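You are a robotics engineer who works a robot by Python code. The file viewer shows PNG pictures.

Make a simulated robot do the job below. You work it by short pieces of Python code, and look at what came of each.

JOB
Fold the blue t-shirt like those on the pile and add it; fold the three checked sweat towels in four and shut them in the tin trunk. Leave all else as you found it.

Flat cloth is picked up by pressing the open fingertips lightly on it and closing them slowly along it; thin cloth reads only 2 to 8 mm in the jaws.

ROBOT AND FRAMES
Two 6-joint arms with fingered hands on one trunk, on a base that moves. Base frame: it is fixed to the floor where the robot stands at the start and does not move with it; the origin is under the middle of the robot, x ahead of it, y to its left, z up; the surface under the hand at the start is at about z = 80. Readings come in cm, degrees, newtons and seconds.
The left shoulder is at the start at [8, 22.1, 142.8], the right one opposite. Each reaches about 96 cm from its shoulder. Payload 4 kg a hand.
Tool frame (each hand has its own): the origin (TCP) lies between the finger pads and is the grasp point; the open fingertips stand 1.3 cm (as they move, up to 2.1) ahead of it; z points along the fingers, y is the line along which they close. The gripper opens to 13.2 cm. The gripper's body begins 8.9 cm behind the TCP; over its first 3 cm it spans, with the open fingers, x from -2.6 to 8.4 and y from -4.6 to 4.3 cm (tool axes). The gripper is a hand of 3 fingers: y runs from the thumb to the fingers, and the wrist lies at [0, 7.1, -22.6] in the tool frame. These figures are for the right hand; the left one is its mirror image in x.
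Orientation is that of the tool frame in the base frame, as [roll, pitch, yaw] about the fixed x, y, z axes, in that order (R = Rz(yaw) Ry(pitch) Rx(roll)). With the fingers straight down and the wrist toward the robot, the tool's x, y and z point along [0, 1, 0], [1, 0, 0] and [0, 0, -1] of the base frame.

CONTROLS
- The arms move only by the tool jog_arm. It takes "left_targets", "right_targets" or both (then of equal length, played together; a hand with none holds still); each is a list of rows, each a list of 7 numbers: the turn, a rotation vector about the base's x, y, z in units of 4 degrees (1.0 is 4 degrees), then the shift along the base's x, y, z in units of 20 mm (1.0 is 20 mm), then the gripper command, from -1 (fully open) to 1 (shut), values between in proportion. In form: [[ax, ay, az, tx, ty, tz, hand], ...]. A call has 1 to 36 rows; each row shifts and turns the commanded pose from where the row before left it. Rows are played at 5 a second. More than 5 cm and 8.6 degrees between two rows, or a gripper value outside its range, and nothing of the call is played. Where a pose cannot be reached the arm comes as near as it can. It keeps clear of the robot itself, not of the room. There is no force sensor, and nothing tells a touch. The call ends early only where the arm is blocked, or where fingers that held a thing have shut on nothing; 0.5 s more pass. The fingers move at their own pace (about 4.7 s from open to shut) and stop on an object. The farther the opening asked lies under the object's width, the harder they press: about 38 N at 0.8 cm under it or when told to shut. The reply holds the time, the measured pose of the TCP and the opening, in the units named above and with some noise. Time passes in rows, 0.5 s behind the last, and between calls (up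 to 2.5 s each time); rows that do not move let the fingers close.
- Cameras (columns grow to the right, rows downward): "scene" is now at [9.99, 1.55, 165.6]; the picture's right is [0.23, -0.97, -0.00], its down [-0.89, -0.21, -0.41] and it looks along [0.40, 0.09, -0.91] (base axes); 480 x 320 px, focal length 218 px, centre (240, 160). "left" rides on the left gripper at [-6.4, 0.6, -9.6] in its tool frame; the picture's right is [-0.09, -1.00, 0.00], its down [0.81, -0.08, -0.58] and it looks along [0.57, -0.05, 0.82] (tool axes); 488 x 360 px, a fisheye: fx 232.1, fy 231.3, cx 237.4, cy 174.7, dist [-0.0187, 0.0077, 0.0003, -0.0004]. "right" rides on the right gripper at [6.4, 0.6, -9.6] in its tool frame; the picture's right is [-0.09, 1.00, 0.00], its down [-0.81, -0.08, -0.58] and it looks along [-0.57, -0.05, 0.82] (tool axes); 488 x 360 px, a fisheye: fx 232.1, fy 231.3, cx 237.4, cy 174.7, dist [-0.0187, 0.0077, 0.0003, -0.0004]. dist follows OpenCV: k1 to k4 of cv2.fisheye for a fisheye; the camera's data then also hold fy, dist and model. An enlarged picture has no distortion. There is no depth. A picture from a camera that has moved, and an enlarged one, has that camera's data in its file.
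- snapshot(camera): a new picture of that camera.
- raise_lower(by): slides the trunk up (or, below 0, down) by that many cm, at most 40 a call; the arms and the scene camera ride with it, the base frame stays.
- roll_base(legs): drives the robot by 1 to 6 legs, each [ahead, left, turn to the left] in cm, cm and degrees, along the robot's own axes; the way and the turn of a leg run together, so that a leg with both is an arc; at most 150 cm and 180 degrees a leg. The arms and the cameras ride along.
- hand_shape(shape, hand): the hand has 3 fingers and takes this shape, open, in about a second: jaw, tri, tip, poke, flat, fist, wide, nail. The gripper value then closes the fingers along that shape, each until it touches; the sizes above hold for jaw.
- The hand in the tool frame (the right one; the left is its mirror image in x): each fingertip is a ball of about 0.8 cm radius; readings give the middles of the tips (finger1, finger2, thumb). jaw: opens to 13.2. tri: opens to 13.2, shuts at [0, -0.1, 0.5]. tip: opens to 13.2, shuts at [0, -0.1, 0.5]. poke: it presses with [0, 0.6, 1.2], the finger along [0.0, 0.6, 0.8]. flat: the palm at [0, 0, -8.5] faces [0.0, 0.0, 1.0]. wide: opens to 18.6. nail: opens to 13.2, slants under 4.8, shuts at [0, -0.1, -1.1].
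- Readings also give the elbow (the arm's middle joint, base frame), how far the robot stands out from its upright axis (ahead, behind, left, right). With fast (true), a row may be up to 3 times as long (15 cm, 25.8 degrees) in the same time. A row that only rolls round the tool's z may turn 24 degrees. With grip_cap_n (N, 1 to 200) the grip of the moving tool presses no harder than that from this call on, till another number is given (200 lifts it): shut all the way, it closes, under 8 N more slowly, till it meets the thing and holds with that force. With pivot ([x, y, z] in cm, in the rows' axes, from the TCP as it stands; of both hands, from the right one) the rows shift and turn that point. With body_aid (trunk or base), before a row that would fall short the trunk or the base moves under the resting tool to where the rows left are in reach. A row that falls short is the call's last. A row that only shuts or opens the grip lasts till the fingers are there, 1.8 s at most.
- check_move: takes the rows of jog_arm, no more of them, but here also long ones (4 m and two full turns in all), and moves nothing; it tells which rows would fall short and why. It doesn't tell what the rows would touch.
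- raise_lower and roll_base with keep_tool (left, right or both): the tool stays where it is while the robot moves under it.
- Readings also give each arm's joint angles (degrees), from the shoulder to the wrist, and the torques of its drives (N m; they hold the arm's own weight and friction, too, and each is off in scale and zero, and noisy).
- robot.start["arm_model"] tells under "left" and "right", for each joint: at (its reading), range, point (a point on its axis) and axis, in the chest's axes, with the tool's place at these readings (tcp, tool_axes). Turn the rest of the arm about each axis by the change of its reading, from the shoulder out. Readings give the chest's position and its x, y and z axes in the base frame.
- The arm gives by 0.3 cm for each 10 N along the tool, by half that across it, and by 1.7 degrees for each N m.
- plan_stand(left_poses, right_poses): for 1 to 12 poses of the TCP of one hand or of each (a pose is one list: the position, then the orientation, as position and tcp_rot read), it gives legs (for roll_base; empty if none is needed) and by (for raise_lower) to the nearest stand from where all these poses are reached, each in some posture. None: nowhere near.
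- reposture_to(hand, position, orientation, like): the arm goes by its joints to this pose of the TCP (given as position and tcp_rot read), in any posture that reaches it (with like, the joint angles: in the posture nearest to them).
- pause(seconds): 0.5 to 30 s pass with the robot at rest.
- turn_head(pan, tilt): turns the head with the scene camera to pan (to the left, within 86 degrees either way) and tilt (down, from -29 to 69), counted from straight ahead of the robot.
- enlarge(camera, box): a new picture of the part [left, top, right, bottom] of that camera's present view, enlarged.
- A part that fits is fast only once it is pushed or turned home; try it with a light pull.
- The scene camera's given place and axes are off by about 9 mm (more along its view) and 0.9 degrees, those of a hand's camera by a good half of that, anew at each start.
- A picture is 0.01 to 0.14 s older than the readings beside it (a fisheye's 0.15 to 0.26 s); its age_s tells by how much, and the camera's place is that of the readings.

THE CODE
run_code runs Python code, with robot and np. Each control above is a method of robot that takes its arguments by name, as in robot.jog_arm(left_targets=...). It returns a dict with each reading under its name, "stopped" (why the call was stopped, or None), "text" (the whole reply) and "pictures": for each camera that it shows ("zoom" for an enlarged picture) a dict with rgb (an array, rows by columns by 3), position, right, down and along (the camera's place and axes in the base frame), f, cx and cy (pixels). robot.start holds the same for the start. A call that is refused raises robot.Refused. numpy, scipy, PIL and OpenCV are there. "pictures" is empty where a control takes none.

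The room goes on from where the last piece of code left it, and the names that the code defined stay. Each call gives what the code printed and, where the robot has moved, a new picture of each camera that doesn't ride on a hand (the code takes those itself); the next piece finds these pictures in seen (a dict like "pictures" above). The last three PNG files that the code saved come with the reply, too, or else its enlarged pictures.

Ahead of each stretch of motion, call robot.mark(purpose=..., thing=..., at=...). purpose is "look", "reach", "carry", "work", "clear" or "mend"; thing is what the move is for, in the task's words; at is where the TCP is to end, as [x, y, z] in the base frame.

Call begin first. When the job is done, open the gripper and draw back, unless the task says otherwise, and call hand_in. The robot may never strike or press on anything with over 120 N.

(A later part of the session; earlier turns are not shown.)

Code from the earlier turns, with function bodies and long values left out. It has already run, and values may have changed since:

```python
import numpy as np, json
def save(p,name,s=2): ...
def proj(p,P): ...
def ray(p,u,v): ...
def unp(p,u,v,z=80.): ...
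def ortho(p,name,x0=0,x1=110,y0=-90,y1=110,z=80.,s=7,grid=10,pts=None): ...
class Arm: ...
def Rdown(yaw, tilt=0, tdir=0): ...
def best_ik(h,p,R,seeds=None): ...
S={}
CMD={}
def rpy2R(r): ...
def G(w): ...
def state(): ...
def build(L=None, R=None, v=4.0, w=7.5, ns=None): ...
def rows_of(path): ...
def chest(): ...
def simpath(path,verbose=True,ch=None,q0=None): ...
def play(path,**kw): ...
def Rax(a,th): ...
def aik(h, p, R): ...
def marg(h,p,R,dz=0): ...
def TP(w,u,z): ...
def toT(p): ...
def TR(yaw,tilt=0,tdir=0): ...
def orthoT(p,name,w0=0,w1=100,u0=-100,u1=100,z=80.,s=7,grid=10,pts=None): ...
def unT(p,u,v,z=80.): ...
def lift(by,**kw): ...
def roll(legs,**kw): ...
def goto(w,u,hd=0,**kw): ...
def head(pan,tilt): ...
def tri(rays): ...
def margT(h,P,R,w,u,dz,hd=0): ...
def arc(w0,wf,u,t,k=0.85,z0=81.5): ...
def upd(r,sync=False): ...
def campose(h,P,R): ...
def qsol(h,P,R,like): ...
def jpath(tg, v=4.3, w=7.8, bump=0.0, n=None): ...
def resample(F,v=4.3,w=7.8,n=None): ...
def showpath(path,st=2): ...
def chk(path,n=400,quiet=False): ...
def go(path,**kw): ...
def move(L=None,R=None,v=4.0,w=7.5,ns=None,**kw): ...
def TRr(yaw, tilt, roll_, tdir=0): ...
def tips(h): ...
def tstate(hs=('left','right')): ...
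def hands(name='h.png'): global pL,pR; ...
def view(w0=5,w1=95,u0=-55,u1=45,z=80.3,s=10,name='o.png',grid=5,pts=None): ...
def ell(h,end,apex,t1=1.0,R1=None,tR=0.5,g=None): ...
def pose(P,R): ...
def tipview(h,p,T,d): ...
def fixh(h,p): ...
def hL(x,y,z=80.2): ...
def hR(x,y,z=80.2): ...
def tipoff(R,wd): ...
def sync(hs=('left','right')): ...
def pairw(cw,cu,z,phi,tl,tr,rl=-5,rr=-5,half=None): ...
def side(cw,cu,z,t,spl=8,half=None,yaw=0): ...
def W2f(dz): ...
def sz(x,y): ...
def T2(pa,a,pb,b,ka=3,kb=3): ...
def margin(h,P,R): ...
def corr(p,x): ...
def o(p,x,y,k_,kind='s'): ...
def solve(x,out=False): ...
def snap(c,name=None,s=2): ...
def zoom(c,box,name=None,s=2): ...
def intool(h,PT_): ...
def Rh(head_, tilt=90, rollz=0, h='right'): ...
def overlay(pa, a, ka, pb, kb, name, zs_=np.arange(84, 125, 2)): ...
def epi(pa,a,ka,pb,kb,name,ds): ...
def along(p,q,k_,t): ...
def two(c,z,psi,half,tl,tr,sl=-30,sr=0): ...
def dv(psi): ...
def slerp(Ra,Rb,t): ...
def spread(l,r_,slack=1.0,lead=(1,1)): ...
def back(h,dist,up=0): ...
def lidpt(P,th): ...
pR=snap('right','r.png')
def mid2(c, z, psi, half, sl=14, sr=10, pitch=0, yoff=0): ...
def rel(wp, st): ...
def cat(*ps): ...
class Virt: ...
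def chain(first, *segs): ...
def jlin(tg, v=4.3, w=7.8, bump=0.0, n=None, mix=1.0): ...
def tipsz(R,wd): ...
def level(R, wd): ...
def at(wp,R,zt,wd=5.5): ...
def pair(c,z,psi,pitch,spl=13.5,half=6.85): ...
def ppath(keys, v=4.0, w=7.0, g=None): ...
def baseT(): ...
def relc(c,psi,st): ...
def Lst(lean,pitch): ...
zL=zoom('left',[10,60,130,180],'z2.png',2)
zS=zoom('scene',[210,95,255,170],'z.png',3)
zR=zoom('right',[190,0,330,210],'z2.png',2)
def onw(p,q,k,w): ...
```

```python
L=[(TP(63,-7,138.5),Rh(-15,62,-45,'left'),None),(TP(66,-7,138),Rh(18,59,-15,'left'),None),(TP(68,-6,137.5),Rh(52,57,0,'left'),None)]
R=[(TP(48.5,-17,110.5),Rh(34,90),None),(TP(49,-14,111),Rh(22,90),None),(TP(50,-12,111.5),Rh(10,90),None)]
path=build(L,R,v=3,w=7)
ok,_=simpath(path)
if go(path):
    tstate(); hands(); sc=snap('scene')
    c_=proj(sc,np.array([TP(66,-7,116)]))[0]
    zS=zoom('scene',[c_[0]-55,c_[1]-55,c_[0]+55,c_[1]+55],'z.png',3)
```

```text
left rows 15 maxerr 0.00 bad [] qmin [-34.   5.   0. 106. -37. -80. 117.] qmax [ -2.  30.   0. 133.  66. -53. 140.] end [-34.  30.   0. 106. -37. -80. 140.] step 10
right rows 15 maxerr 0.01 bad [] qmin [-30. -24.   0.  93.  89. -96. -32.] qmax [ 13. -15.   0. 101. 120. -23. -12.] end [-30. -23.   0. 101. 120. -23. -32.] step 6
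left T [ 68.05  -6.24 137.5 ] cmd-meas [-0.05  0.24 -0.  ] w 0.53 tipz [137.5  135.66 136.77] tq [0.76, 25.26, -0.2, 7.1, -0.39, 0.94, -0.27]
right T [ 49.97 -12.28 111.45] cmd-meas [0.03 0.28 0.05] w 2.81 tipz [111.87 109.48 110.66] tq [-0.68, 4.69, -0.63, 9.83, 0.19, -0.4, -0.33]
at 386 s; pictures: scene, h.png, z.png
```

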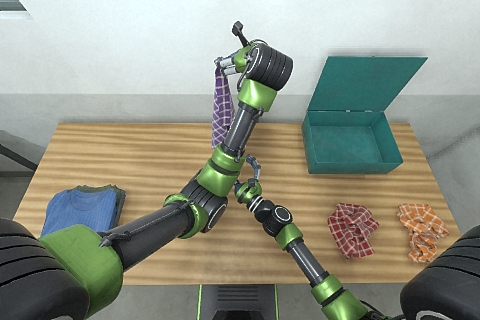

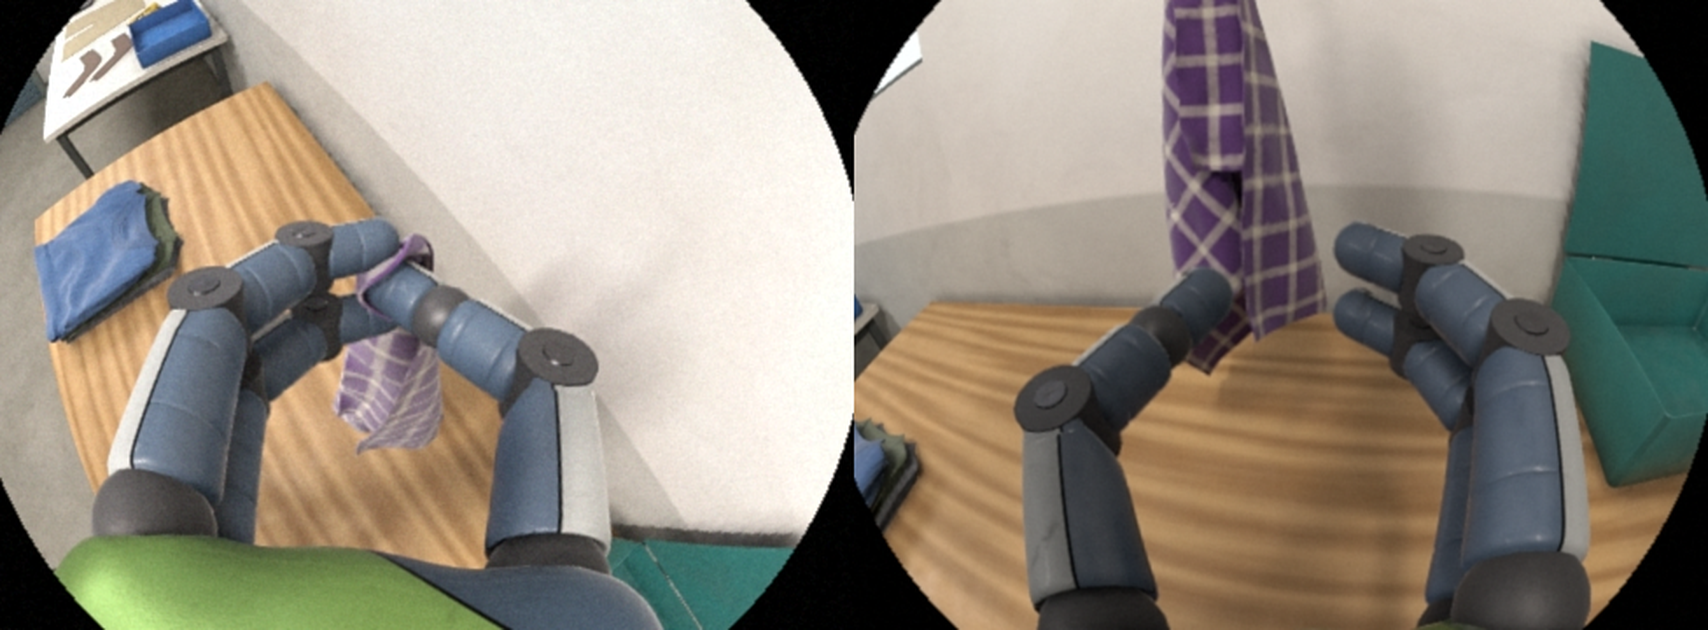

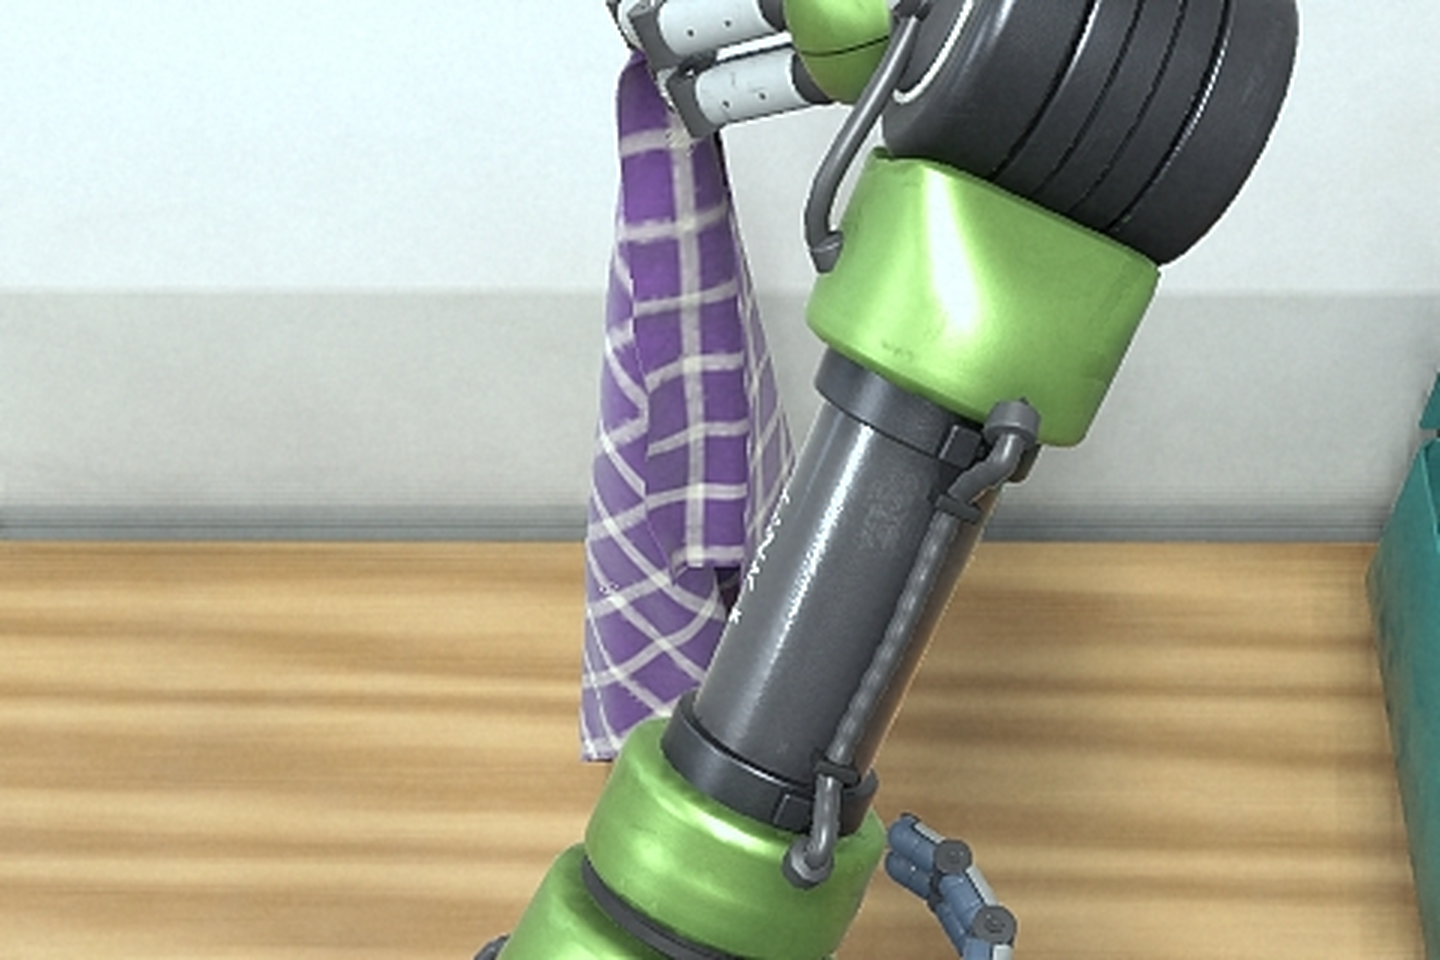

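```python
zR=zoom('right',[165,30,255,120],'z2.png',2)
c_=proj(sc,np.array([TP(64,-5,114)]))[0]
zS2=zoom('scene',[c_[0]-20,c_[1]-20,c_[0]+20,c_[1]+14],'z.png',3)
zL=zoom('left',[170,180,270,280],'z3.png',2)
```

```text
at 387 s; pictures: z2.png, z.png, z3.png
```

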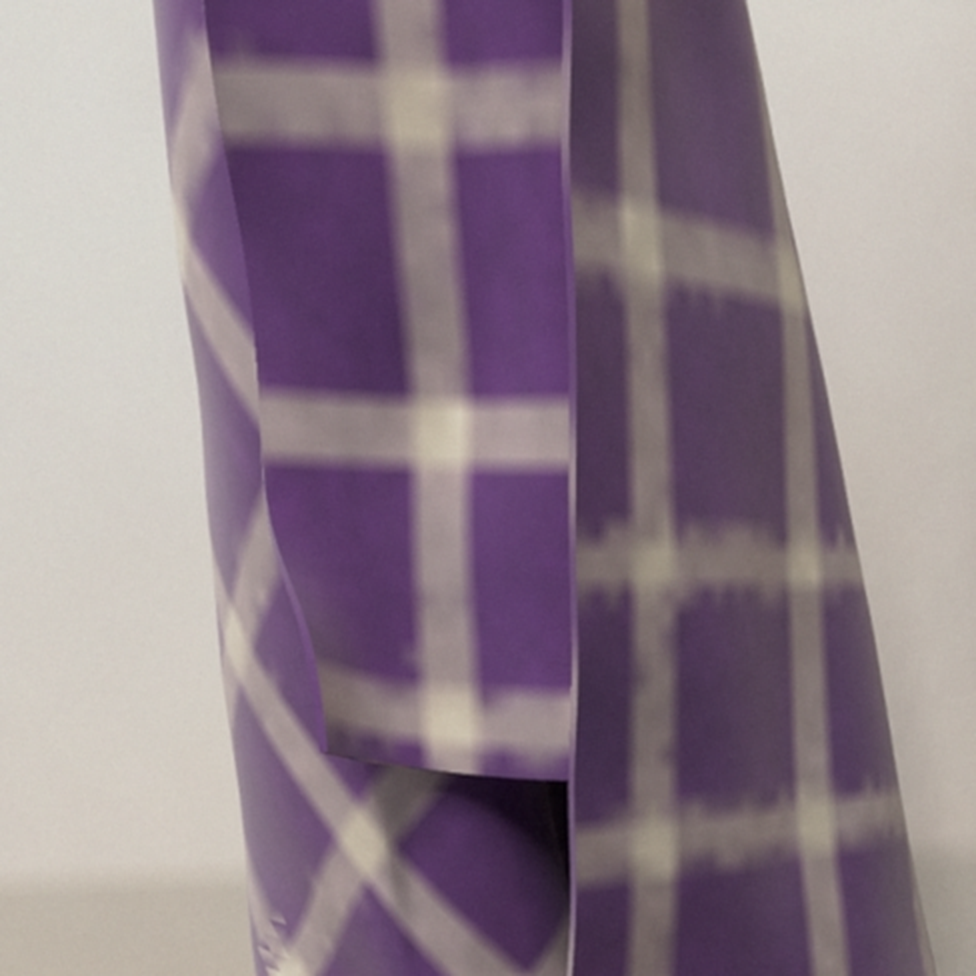

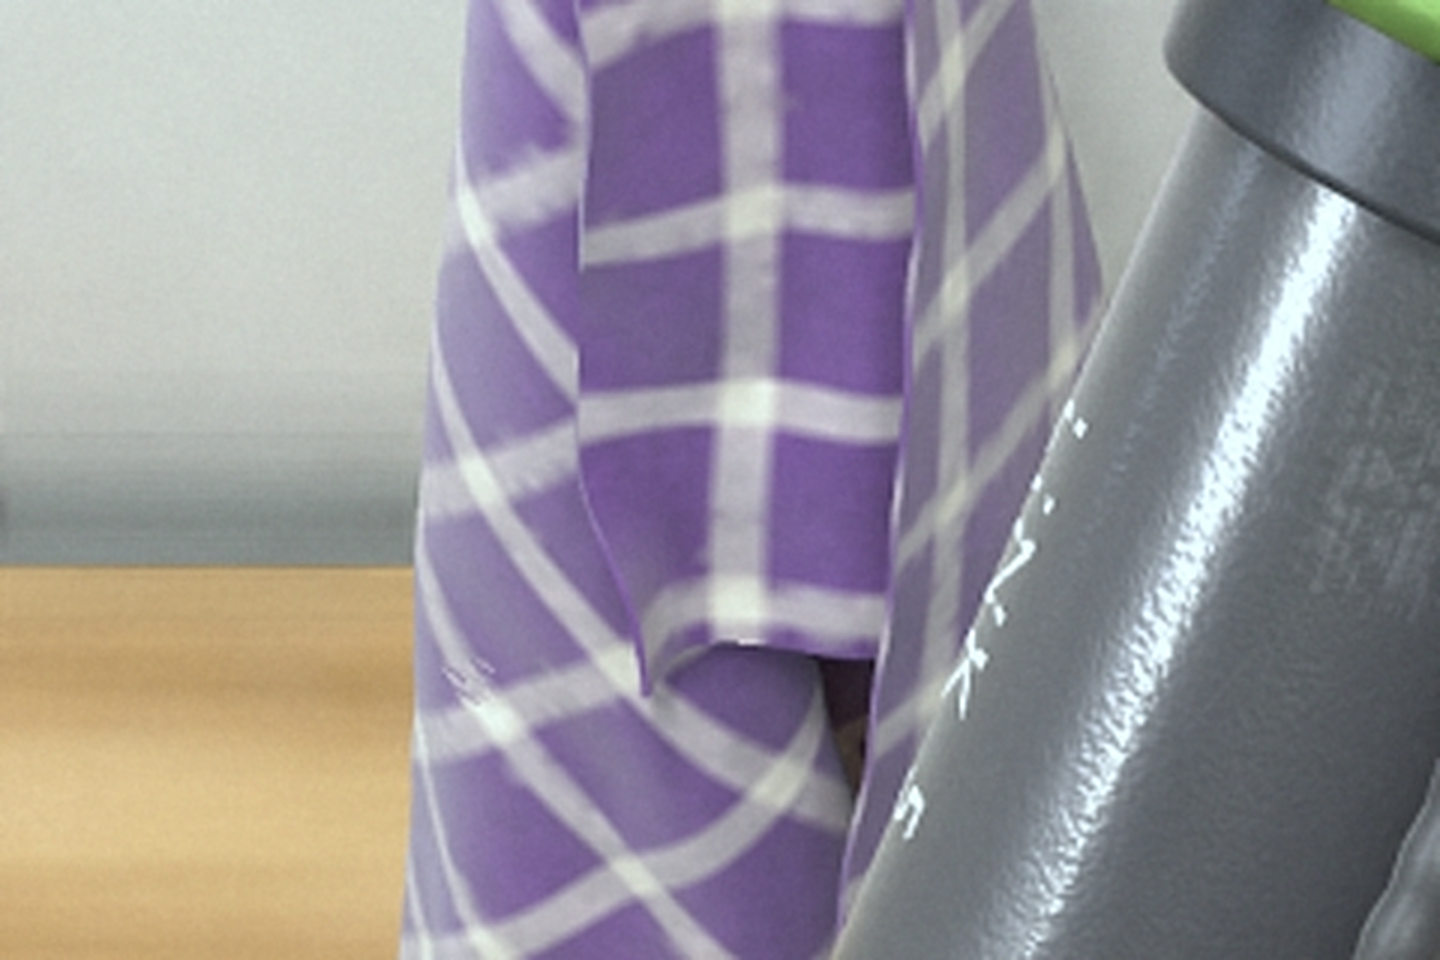

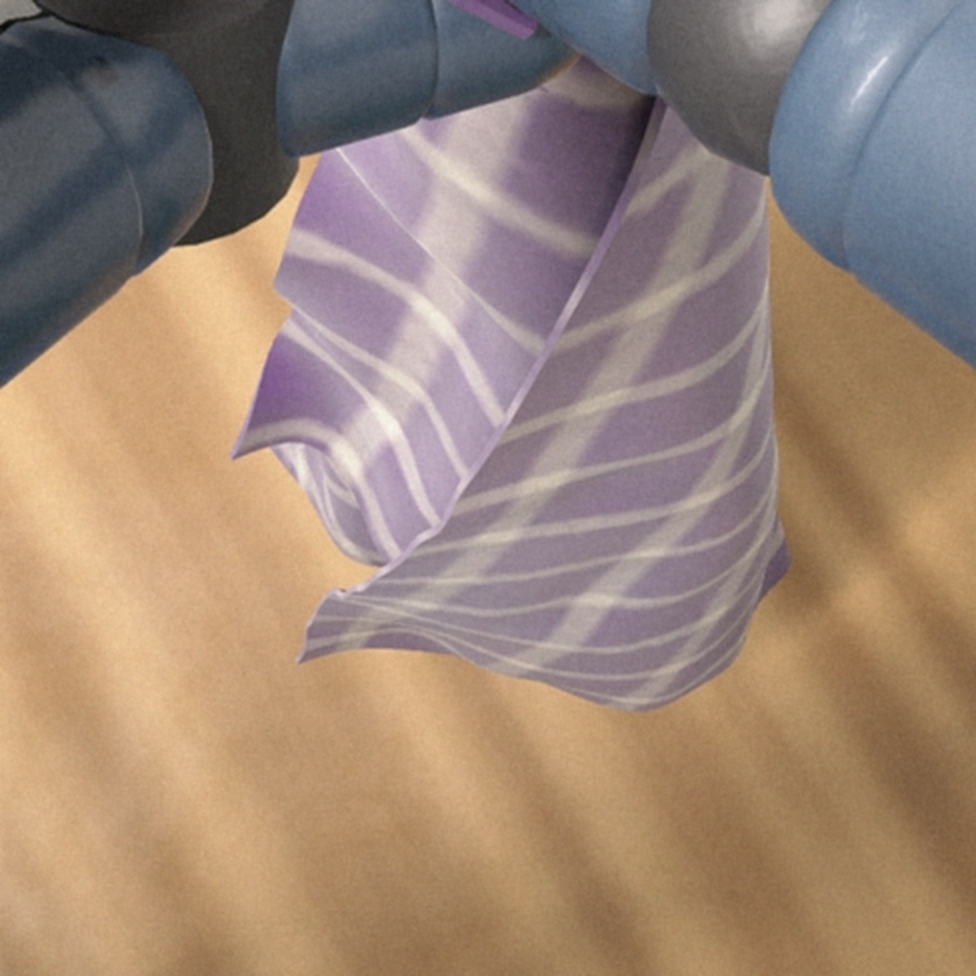

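```python
def T3(*obs):
    X,e=tri([(p,(a[0]+.5)/k-.5,(a[1]+.5)/k-.5) for p,a,k in obs]); return toT(X).round(1),e
print('tip',T3((zR,(327,752),2),(zS2,(647,695),3),(zL,(233,458),2)))
print('cross1',T3((zR,(448,718),2),(zS2,(738,605),3),(zL,(348,470),2)))
print('cross2',T3((zR,(442,432),2),(zS2,(746,402),3),(zL,(383,420),2)))
print('hem@2',T3((zR,(262,428),2),(zS2,(580,418),3),(zL,(284,325),2)))
print('hem@3',T3((zR,(218,95),2),(zS2,(582,248),3)))
print('long edge',T3((zR,(575,565),2),(zS2,(897,550),3)),T3((zR,(575,855),2),(zS2,(875,745),3)))
print('body',T3((zR,(365,845),2),(zS2,(625,672),3)),T3((zR,(235,640),2),(zS2,(478,475),3)))
```

```text
tip (array([ 63.9,  -3.8, 111.8]), [0.14, 0.13, 0.26])
cross1 (array([ 65.4,  -5. , 111.8]), [0.21, 0.17, 0.37])
cross2 (array([ 66.3,  -5.2, 115.1]), [0.15, 0.14, 0.28])
hem@2 (array([ 65.8,  -3. , 115.4]), [0.16, 0.11, 0.26])
hem@3 (array([ 65.7,  -3.2, 118.9]), [0.01, 0.01])
long edge (array([ 64.9,  -7. , 113.7]), [0.04, 0.04]) (array([ 64.2,  -6.7, 110.3]), [0.0, 0.0])
body (array([ 65.5,  -3.1, 110.1]), [0.02, 0.02]) (array([ 66.9,  -1.2, 112.6]), [0.01, 0.01])
at 387 s; pictures: none, as the robot has not moved
```

```python
for P in [(68,-6,137.5),(68,-2,137.5),(66,-6,137.5),(65,-4,137.5)]:
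    print(P,[(hd,t_,r_,margin('left',TP(*P),Rh(hd,t_,r_,'left'))) for hd in (65,75) for t_ in (57,) for r_ in (0,10)])
for hd,t_ in [(-5,80),(-12,78),(-12,70),(-20,70),(0,85)]:
    R_=Rh(hd,t_); K=TP(64.2,-5.5,113.4)
    path=build([(TP(68,-6,137.5),Rh(72,57,0,'left'),None),None],[(K-6*R_[:,2],R_,G(2.2)),(K,None,None)],v=2,w=4)
    print(hd,t_); simpath(path); chk(path,n=250,quiet=True)
```

```text
(68, -6, 137.5) [(65, 57, 0, 21), (65, 57, 10, 28), (75, 57, 0, 13), (75, 57, 10, 22)]
(68, -2, 137.5) [(65, 57, 0, 25), (65, 57, 10, 28), (75, 57, 0, 17), (75, 57, 10, 25)]
(66, -6, 137.5) [(65, 57, 0, 22), (65, 57, 10, 26), (75, 57, 0, 14), (75, 57, 10, 23)]
(65, -4, 137.5) [(65, 57, 0, 24), (65, 57, 10, 25), (75, 57, 0, 16), (75, 57, 10, 22)]
-5 80
left rows 9 maxerr 0.00 bad [] qmin [-35.  31.   0.  90. -54. -86. 143.] qmax [-34.  39.   0. 104. -40. -81. 157.] end [-35.  39.   0.  90. -54. -86. 157.] step 3
right rows 9 maxerr 0.02 bad [] qmin [-43. -21.   0.  89. -37. -16. -29.] qmax [-34.   1.   0. 101. 119.  -3. 134.] end [-37.   1.   0.  89. -10.  -8. 106.] step 100
right hand would fall short: row 4, 5, 6 (row 4: the arm can't take that pose from this posture; short by 1.4 cm and 2.0 degrees; another posture of the arm reaches the last pose; with body_aid the robot looks for a place from which the rows are in r
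-12 78
left rows 10 maxerr 0.00 bad [] qmin [-35.  31.   0.  90. -54. -86. 142.] qmax [-34.  39.   0. 104. -40. -80. 157.] end [-35.  39.   0.  90. -54. -86. 157.] step 3
right rows 10 maxerr 0.05 bad [] qmin [-47. -21.   0.  88. 122. -15. -53.] qmax [-34.   3.   0. 102. 146.  23. -26.] end [-40.   3.   0.  88. 133.  16. -34.] step 26
-12 70
left rows 11 maxerr 0.00 bad [] qmin [-35.  31.   0.  90. -54. -86. 142.] qmax [-34.  39.   0. 104. -39. -80. 157.] end [-35.  39.   0.  90. -54. -86. 157.] step 2
right rows 11 maxerr 0.02 bad [] qmin [-46. -21.   0.  92. -32. -30. -27.] qmax [-34.   4.   0. 104. 118.  -4. 136.] end [-39.   4.   0.  92. -23. -24. 127.] step 65
right hand would fall short: row 3, 4, 5, 6, 7, 8 (row 3: the arm can't take that pose from this posture; short by 0.4 cm and 1.0 degrees; another posture of the arm reaches the last pose; with body_aid the robot looks for a place from which the rows
-20 70
left rows 12 maxerr 0.00 bad [] qmin [-35.  31.   0.  90. -54. -86. 142.] qmax [-34.  39.   0. 104. -39. -80. 157.] end [-35.  39.   0.  90. -54. -86. 157.] step 2
right rows 12 maxerr 0.02 bad [] qmin [-50. -21.   0.  88. 122. -14. -38.] qmax [-35.   7.   0. 103. 136.  37. -27.] end [-43.   7.   0.  88. 136.  29. -31.] step 10
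right hand would fall short: row 9 (row 9: the arm would meet the other arm; short by 1.3 cm and 4.0 degrees; another posture of the arm reaches the last pose; with body_aid the robot looks for a place from which the rows are in reach)
0 85
left rows 9 maxerr 0.00 bad [] qmin [-35.  31.   0.  90. -54. -86. 143.] qmax [-34.  39.   0. 104. -40. -81. 157.] end [-35.  39.   0.  90. -54. -86. 157.] step 3
right rows 9 maxerr 0.02 bad [] qmin [-40. -21.   0.  87.   5. -18. -31.] qmax [-33.   0.   0. 101. 120.  -2.  89.] end [-34.   0.   0.  87.  78.  -6.  15.] step 81
right hand would fall short: row 6 (row 6: the arm can't take that pose from this posture; short by 0.6 cm and 1.0 degrees; another posture of the arm reaches the last pose; with body_aid the robot looks for a place from which the rows are in reach)
at 387 s; pictures: scene
```

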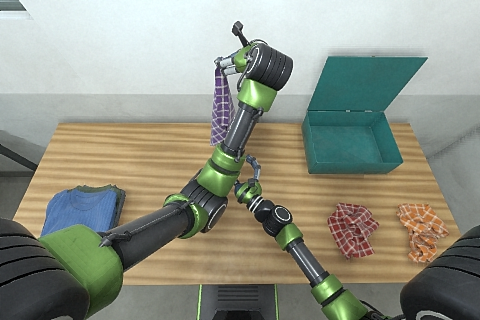

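```python
for uL,hd,t_ in [(-6,6,92),(-12,0,92),(-14,-3,94),(-12,-4,98),(-6,0,98)]:
    R_=Rh(hd,t_); K=TP(64.2,uL+0.5,113.4)
    path=build([(TP(68,uL,137.5),Rh(73,57,8,'left'),None),None],[(K-6*R_[:,2],R_,G(2.2)),(K,None,None)],v=2,w=4)
    print(uL,hd,t_); simpath(path); chk(path,n=250,quiet=True)
```

```text
-6 6 92
left rows 9 maxerr 0.00 bad [] qmin [-35.  32.   0.  90. -49. -89. 142.] qmax [-34.  40.   0. 103. -39. -81. 150.] end [-35.  40.   0.  90. -49. -89. 150.] step 3
right rows 9 maxerr 0.00 bad [] qmin [-35. -20.   0.  82. 119. -21. -40.] qmax [-31.   0.   0. 100. 129. -14. -31.] end [-31.   0.   0.  82. 119. -18. -31.] step 4
-12 0 92
left rows 8 maxerr 0.00 bad [] qmin [-40.  33.   0.  80. -52. -89. 143.] qmax [-35.  45.   0. 101. -41. -82. 156.] end [-40.  45.   0.  80. -52. -89. 156.] step 6
right rows 8 maxerr 0.01 bad [] qmin [-31. -21.   0.  87. 121. -20. -47.] qmax [-26.  -4.   0. 100. 136. -13. -33.] end [-26.  -4.   0.  87. 121. -16. -33.] step 6
-14 -3 94
left rows 8 maxerr 0.00 bad [] qmin [-41.  33.   0.  76. -53. -89. 143.] qmax [-36.  46.   0. 101. -41. -82. 158.] end [-41.  46.   0.  76. -53. -89. 158.] step 7
right rows 8 maxerr 0.02 bad [] qmin [-31. -21.   0.  86. 124. -20. -65.] qmax [-25.  -4.   0. 100. 152. -14. -36.] end [-25.  -4.   0.  86. 133. -17. -46.] step 10
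-12 -4 98
left rows 8 maxerr 0.00 bad [] qmin [-40.  33.   0.  80. -52. -89. 143.] qmax [-35.  45.   0. 101. -41. -82. 156.] end [-40.  45.   0.  80. -52. -89. 156.] step 6
right rows 8 maxerr 6.20 bad [4, 5] qmin [-35. -20.   0.  81. 128. -20. -90.] qmax [-28.  -2.   0.  99. 164. -17. -41.] end [-28.  -2.   0.  81. 156. -19. -71.] step 13
right hand would fall short: row 5 (row 5: joint 4 at its end (1 is at the shoulder); short by 0.8 cm and 2.0 degrees; another posture of the arm reaches the last pose; with body_aid the robot looks for a place from which the rows are in reach)
-6 0 98
left rows 9 maxerr 0.00 bad [] qmin [-35.  32.   0.  90. -49. -89. 142.] qmax [-34.  40.   0. 103. -39. -81. 150.] end [-35.  40.   0.  90. -49. -89. 150.] step 3
right rows 9 maxerr 8.75 bad [4, 5, 6, 7] qmin [-40. -20.   0.  76. 128. -20. -95.] qmax [-33.   2.   0.  99. 164. -17. -40.] end [-34.   2.   0.  76. 161. -19. -76.] step 12
right hand would fall short: row 6 (row 6: joint 4 at its end (1 is at the shoulder); short by 1.8 cm and 3.0 degrees; another posture of the arm reaches the last pose; with body_aid the robot looks for a place from which the rows are in reach)
at 387 s; pictures: scene
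```

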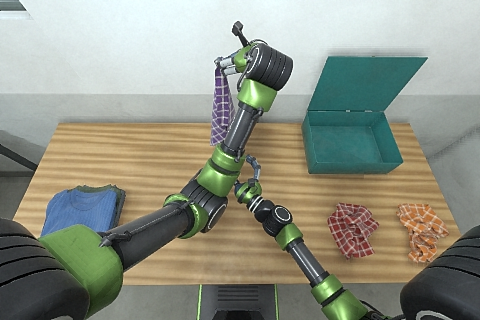

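```python
robot.mark(purpose='reach',thing='second corner of the purple sweat towel',at=[float(x) for x in TP(64.2,-11.5,113.4)])
vR0=zR
path=build([(TP(68,-12,137.5),Rh(73,57,6,'left'),None)],[(TP(57.5,-11.0,113.2),Rh(0,91),G(2.4))],v=2,w=4,ns=[8])
if go(path):
    robot.pause(seconds=0.8)
    tstate(); hands(); sc=snap('scene')
    zR=zoom('right',[165,30,305,170],'z2.png',2)
    zL=zoom('left',[170,180,270,280],'z3.png',2)
```

```text
left T [ 68.1  -12.29 137.47] cmd-meas [-0.1   0.29  0.03] w 0.53 tipz [137.51 135.59 136.73] tq [-0.34, 29.58, -0.55, 6.6, -0.77, 0.47, -0.27]
right T [ 57.47 -11.22 113.13] cmd-meas [0.03 0.22 0.07] w 2.39 tipz [113.53 111.16 112.33] tq [-0.59, 10.2, -0.76, 9.52, -0.02, -0.64, -0.35]
at 393 s; pictures: scene, h.png, z2.png, z3.png
```

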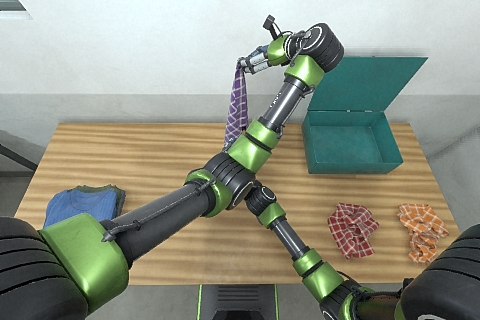

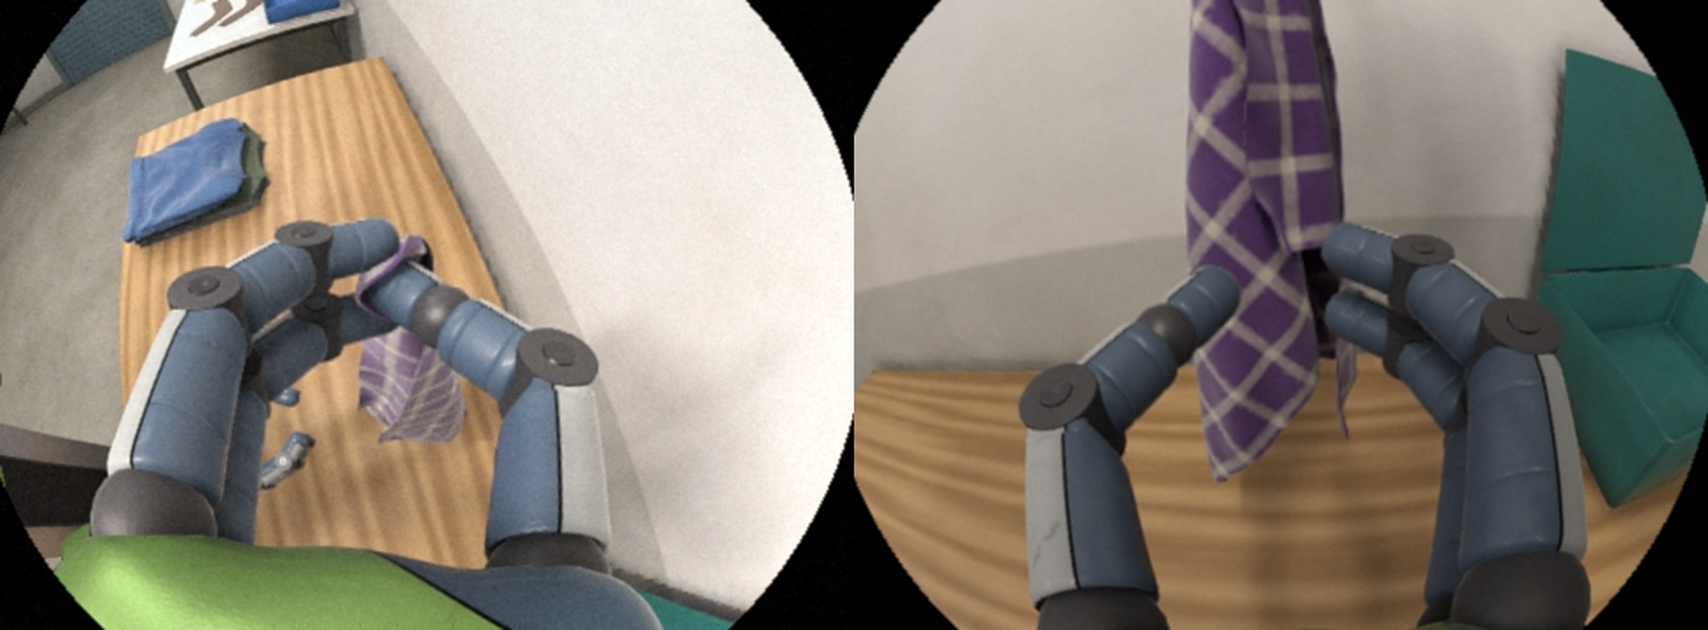

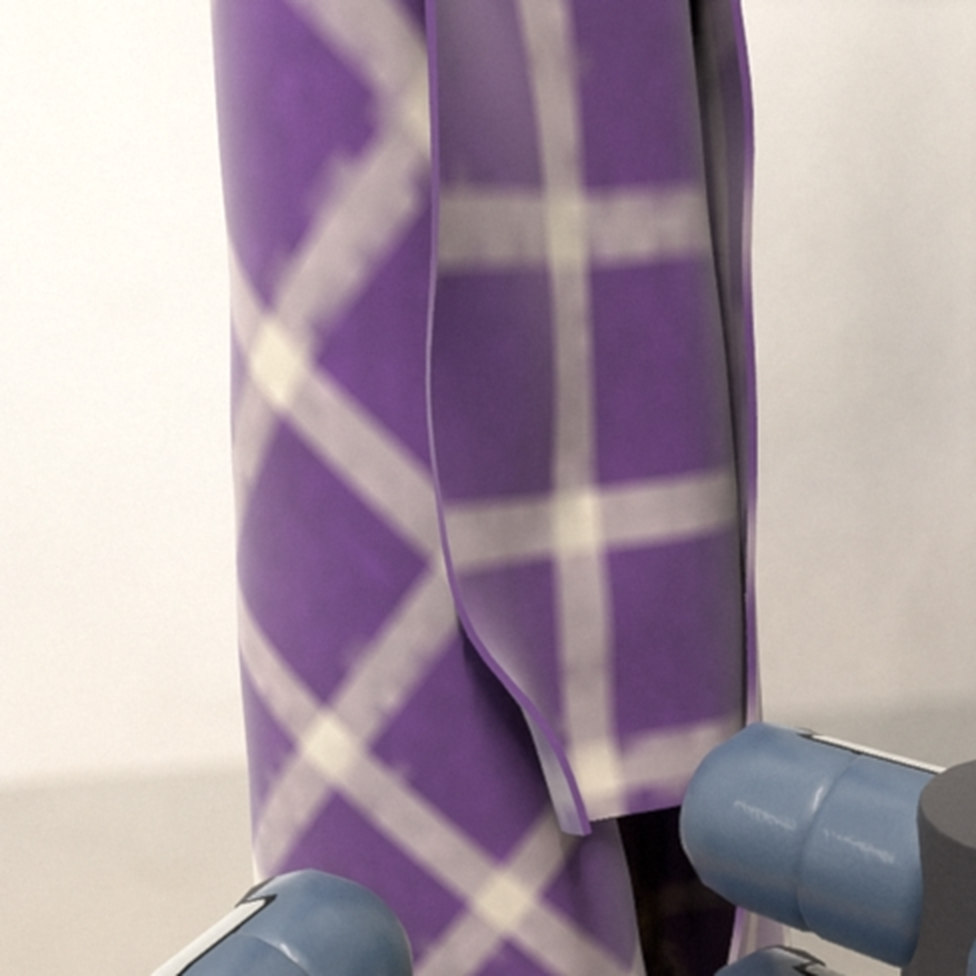

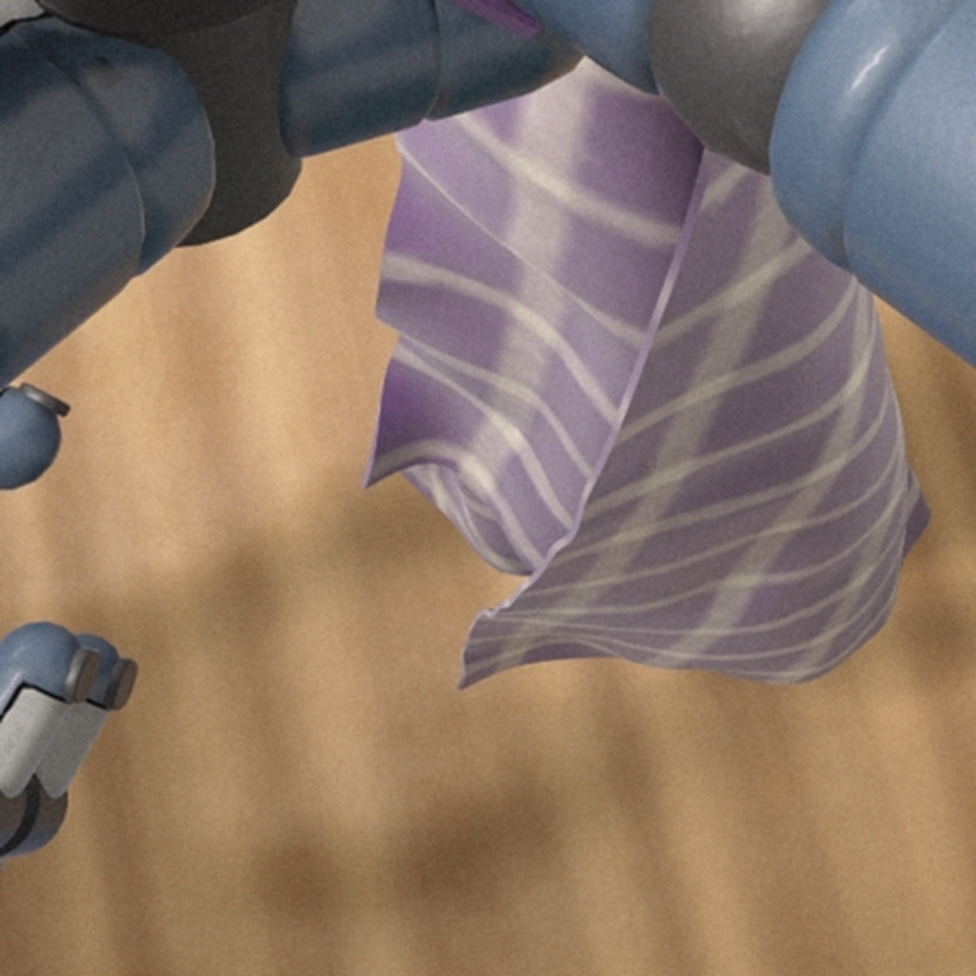

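```python
def tool(h,X): return (CMD[h][1].T@(TP(*X)-np.array(S[h+'_position']))).round(1)
for nm,a,b in [('tip',(580,833),(367,487)),('cross1',(597,778),(478,483)),('cross2',(573,522),(513,436)),('hem2',(445,540),(393,352))]:
    X,e=T3((zR,a,2),(zL,b,2)); print(nm,X,e,tool('right',X))
X,e=T3((pR,(1347-854,437),1.75),(zL,(460,688),2)); print('long corner',X,e)
```

```text
tip [ 63.3 -11.6 111.6] [0.21, 0.21] [-1.6  0.4  5.8]
cross1 [ 65.2 -12.1 111.4] [0.31, 0.31] [-1.9  0.9  7.7]
cross2 [ 66.2 -12.  114.8] [0.33, 0.33] [1.5 0.8 8.8]
hem2 [ 64.6 -10.2 115.2] [0.22, 0.22] [ 1.9 -1.   7.2]
long corner [ 62.9 -14.5  98.7] [0.39, 0.39]
at 393 s; pictures: none, as the robot has not moved
```

```python
P0=CMD['right'][0].copy(); R0=CMD['right'][1]
move(None,[(P0+R0@[-0.1,-0.05,4.5],None,None),(P0+R0@[-0.1,0.2,7.5],None,None)],v=[1.5,1.0])
tstate(('right',)); zR=zoom('right',[175,70,315,210],'z2.png',2); zL=zoom('left',[170,180,270,280],'z3.png',2)
```

```text
right T [ 64.92 -11.32 113.16] cmd-meas [0.08 0.12 0.07] w 2.39 tipz [113.56 111.19 112.36] tq [-0.02, 14.01, 0.43, 10.67, 0.11, -0.53, -0.34]
at 396 s; pictures: scene, z2.png, z3.png
```

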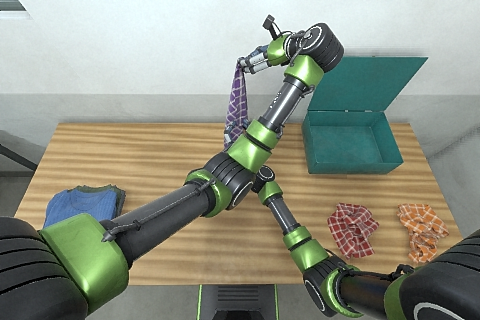

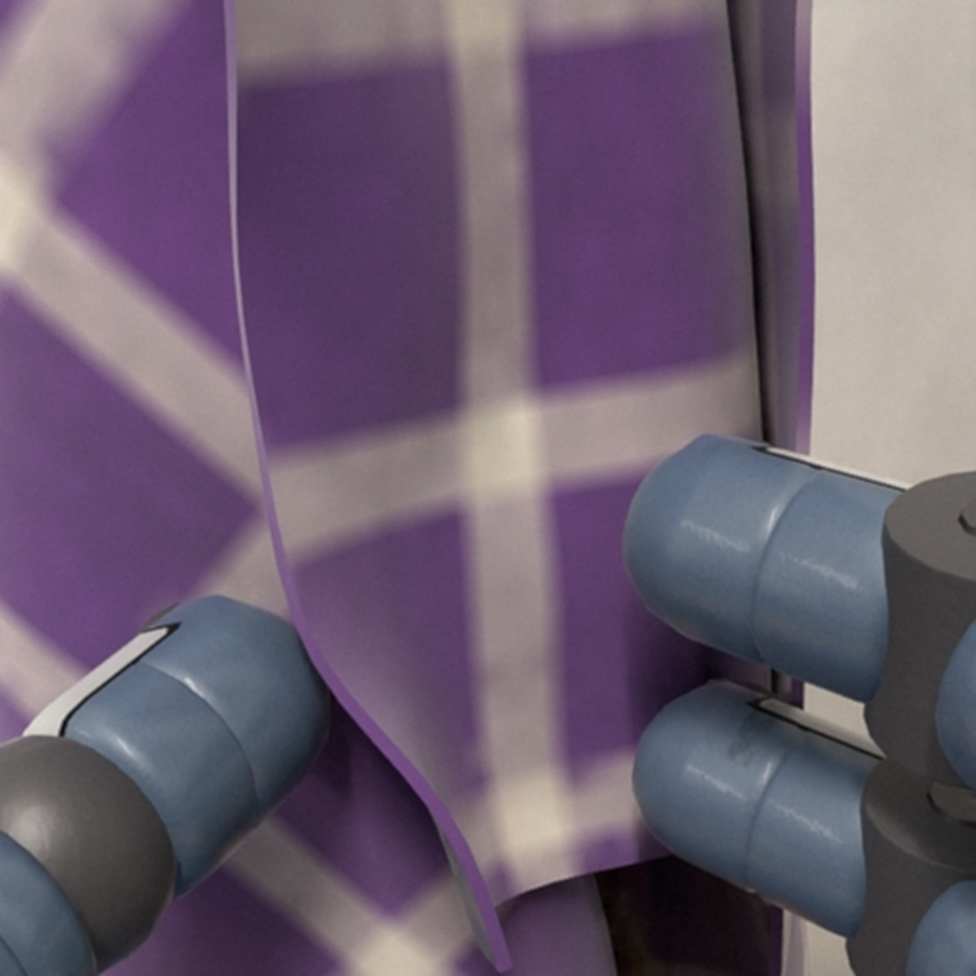

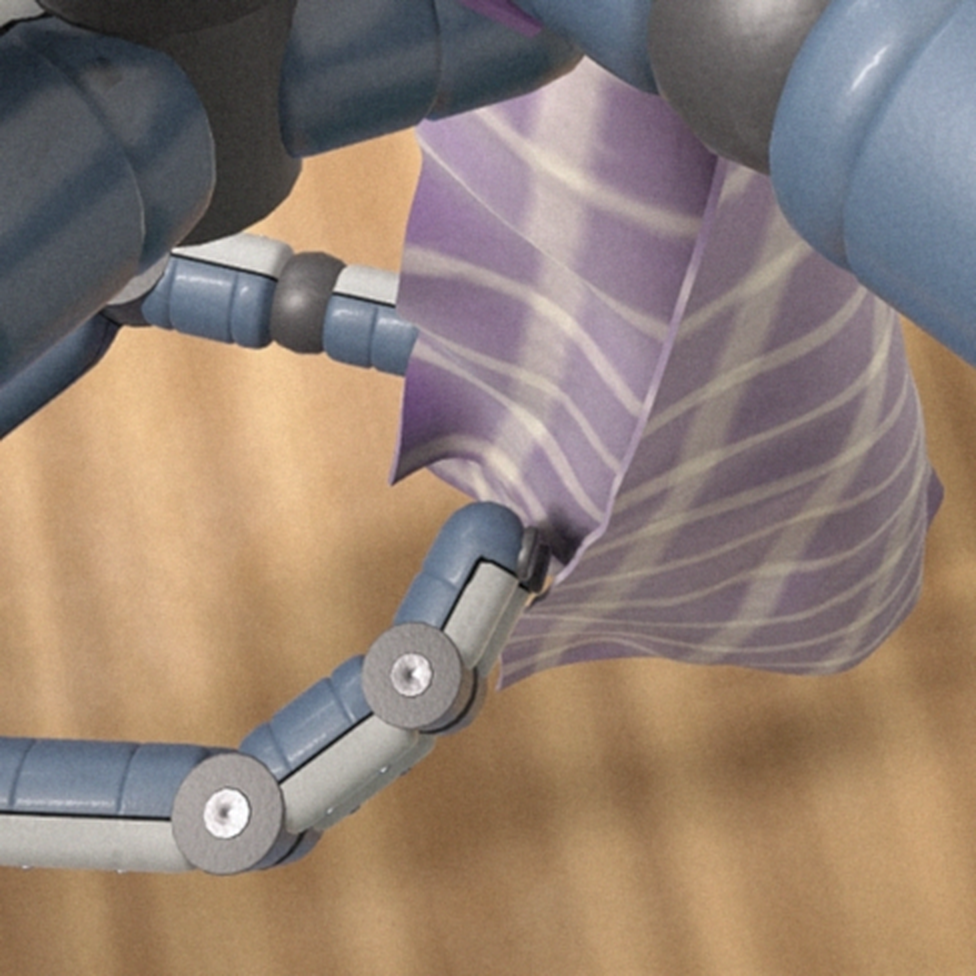

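```python
move(None,[(None,None,1.0),None],ns=[5,2])
tstate(('right',)); zR=zoom('right',[175,70,315,210],'z2.png',2); zL=zoom('left',[170,180,270,280],'z3.png',2)
```

```text
right T [ 64.95 -11.33 113.12] cmd-meas [0.05 0.13 0.11] w 0.84 tipz [113.57 111.12 112.35] tq [-0.8, 12.61, -0.23, 9.69, 0.19, -0.34, -0.23]
at 398 s; pictures: scene, z2.png, z3.png
```

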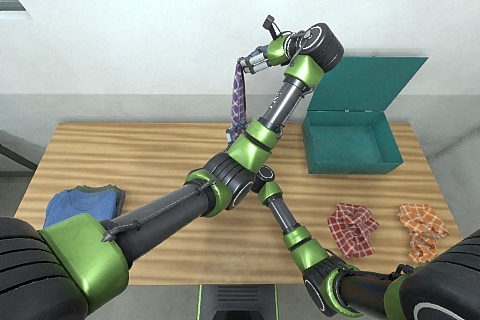

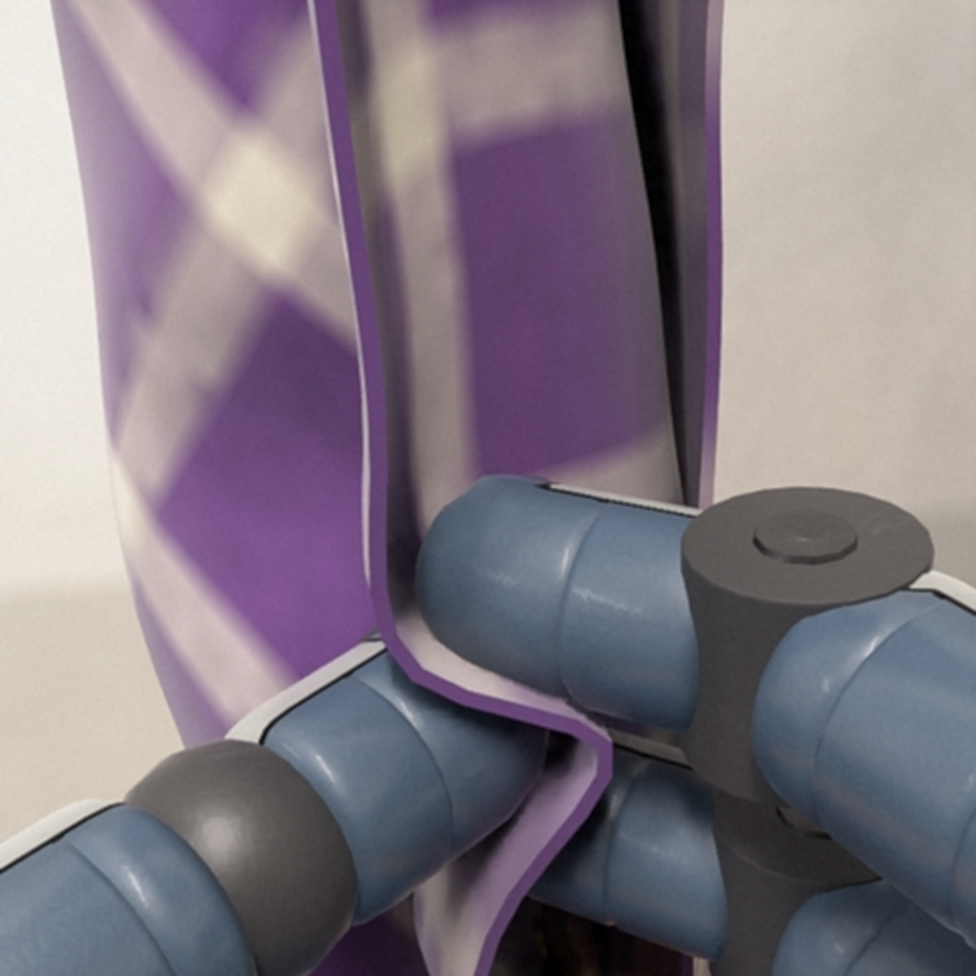

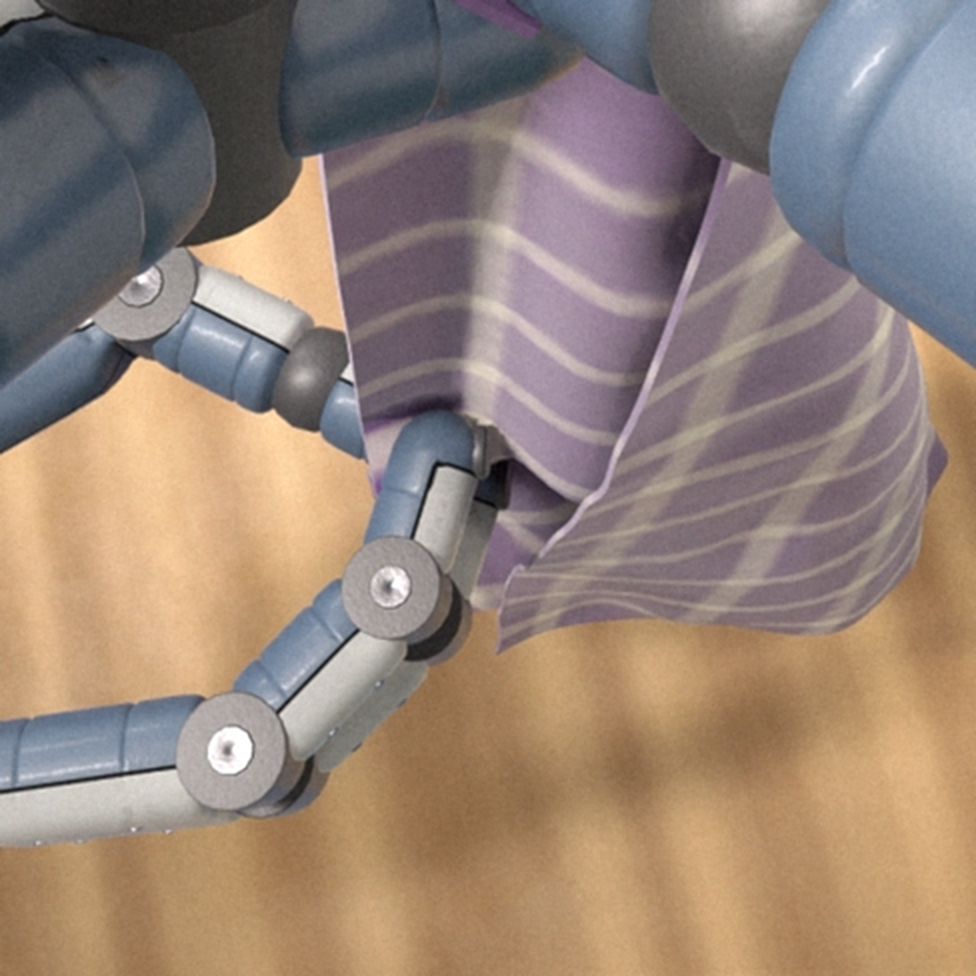

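```python
print(np.linalg.norm(np.array(S['left_position'])-S['right_position']))
def hold(c,z,psi,half,tl,tr,sl=0,sr=0,rl=-90):
    d=dv(psi); n=dv(psi+90); c=np.array(c,float)
    return (TP(*(c+n*half),z),Rh(psi-90+sl,tl,rl,'left'),None),(TP(*(c-n*half),z),TR(psi+sr,tr,psi+sr),None)
bw,bu,bh=baseT()
for psi in (42,30,20):
  for c0 in [(51,-3),(54,-8),(56,-12)]:
    out=[]
    for s_,z_,tl,tr,dz in [(-1,125,60,55,15.4),(19,102,50,40,15.4),(1.5,83.5,50,50,15.4),(19,102,50,40,5),(1.5,83.5,50,50,5)]:
        a,b=hold(np.array(c0)+dv(psi)*s_,z_,psi,12.5,tl,tr,0,-10)
        out.append((round(margT('left',a[0],a[1],bw,bu,dz,bh)),round(margT('right',b[0],b[1],bw,bu,dz,bh))))
    print(psi,c0,out)
```

```text
24.561347682893953
42 (51, -3) [(12, -5), (28, 14), (29, 31), (28, 17), (30, 42)]
42 (54, -8) [(12, -5), (36, 6), (28, 26), (37, 18), (43, 42)]
42 (56, -12) [(13, -5), (43, -99), (27, 21), (43, 19), (52, 42)]
30 (51, -3) [(21, -6), (22, 27), (-99, 39), (22, 14), (20, 41)]
30 (54, -8) [(21, -6), (28, 23), (-99, 36), (29, 15), (30, 41)]
30 (56, -12) [(21, -5), (34, 18), (-99, 33), (34, 16), (38, 41)]
20 (51, -3) [(14, -8), (17, 29), (-99, 43), (16, 11), (13, 40)]
20 (54, -8) [(23, -7), (14, 31), (-99, 41), (22, 12), (21, 40)]
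20 (56, -12) [(30, -6), (9, 29), (-99, 39), (27, 14), (28, 41)]
at 398 s; pictures: none, as the robot has not moved
```

```python
for psi in (42,34):
 for c0 in [(52,-4),(54,-8)]:
  for dz in (15.4,11):
    print(psi,c0,dz)
    for s_,z_ in [(-2,124),(8,113),(20,102),(11,93),(1.5,83.5)]:
        cc=np.array(c0)+dv(psi)*s_
        Lm=[round(margT('left',*hold(cc,z_,psi,12.5,tl,50,0,0)[0][:2],bw,bu,dz,bh)) for tl in (40,50,60)]
        Rm=[round(margT('right',*hold(cc,z_,psi,12.5,50,tr,0,-10)[1][:2],bw,bu,dz,bh)) for tr in (45,60,75,85)]
        print('   ',s_,z_,Lm,Rm)
```

```text
42 (52, -4) 15.4
    -2 124 [3, 7, 13] [-15, 3, 20, 22]
    8 113 [30, 32, 30] [8, 25, 46, 51]
    20 102 [34, 30, 25] [13, 32, 33, 28]
    11 93 [38, 31, 23] [29, 36, 32, 22]
    1.5 83.5 [42, 28, -99] [27, 28, 12, -99]
42 (52, -4) 11
    -2 124 [-2, 1, 6] [-22, -5, 16, 17]
    8 113 [24, 29, 31] [2, 18, 39, 45]
    20 102 [32, 30, 27] [30, 43, 45, 42]
    11 93 [37, 31, 25] [37, 49, 47, 41]
    1.5 83.5 [42, 32, 22] [44, 45, 38, 26]
42 (54, -8) 15.4
    -2 124 [4, 7, 13] [-15, 3, 22, 23]
    8 113 [30, 35, 39] [9, 25, 45, 53]
    20 102 [40, 36, 31] [12, 31, 32, 27]
    11 93 [45, 38, 29] [28, 35, 31, 19]
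    1.5 83.5 [44, 28, -99] [24, 25, 2, -99]
42 (54, -8) 11
    -2 124 [-2, 2, 6] [-22, -5, 16, 19]
    8 113 [24, 28, 34] [2, 18, 38, 46]
    20 102 [38, 36, 33] [29, 42, 45, 42]
    11 93 [44, 39, 32] [37, 48, 46, 39]
    1.5 83.5 [51, 41, 29] [42, 43, 35, 22]
34 (52, -4) 15.4
    -2 124 [8, 13, 18] [-16, 2, 17, 18]
    8 113 [26, 26, 24] [7, 25, 46, 49]
    20 102 [29, 25, 20] [23, 37, 38, 33]
    11 93 [32, 26, 17] [35, 41, 37, 28]
    1.5 83.5 [35, 15, -99] [34, 34, 21, -99]
34 (52, -4) 11
    -2 124 [4, 7, 12] [-24, -6, 12, 13]
    8 113 [25, 26, 25] [1, 18, 39, 42]
    20 102 [28, 26, 22] [31, 45, 49, 46]
    11 93 [31, 26, 19] [35, 53, 51, 45]
    1.5 83.5 [34, 26, 16] [46, 50, 42, 31]
34 (54, -8) 15.4
    -2 124 [9, 13, 18] [-16, 3, 18, 20]
    8 113 [33, 33, 31] [7, 25, 46, 49]
    20 102 [35, 31, 25] [21, 36, 37, 32]
    11 93 [38, 32, 22] [34, 40, 36, 26]
    1.5 83.5 [36, 15, -99] [32, 32, 19, -99]
34 (54, -8) 11
    -2 124 [4, 7, 12] [-23, -5, 14, 14]
    8 113 [31, 33, 33] [1, 18, 39, 43]
    20 102 [33, 31, 27] [31, 45, 49, 45]
    11 93 [37, 32, 25] [36, 52, 50, 44]
    1.5 83.5 [42, 33, 20] [47, 48, 41, 30]
at 398 s; pictures: none, as the robot has not moved
```

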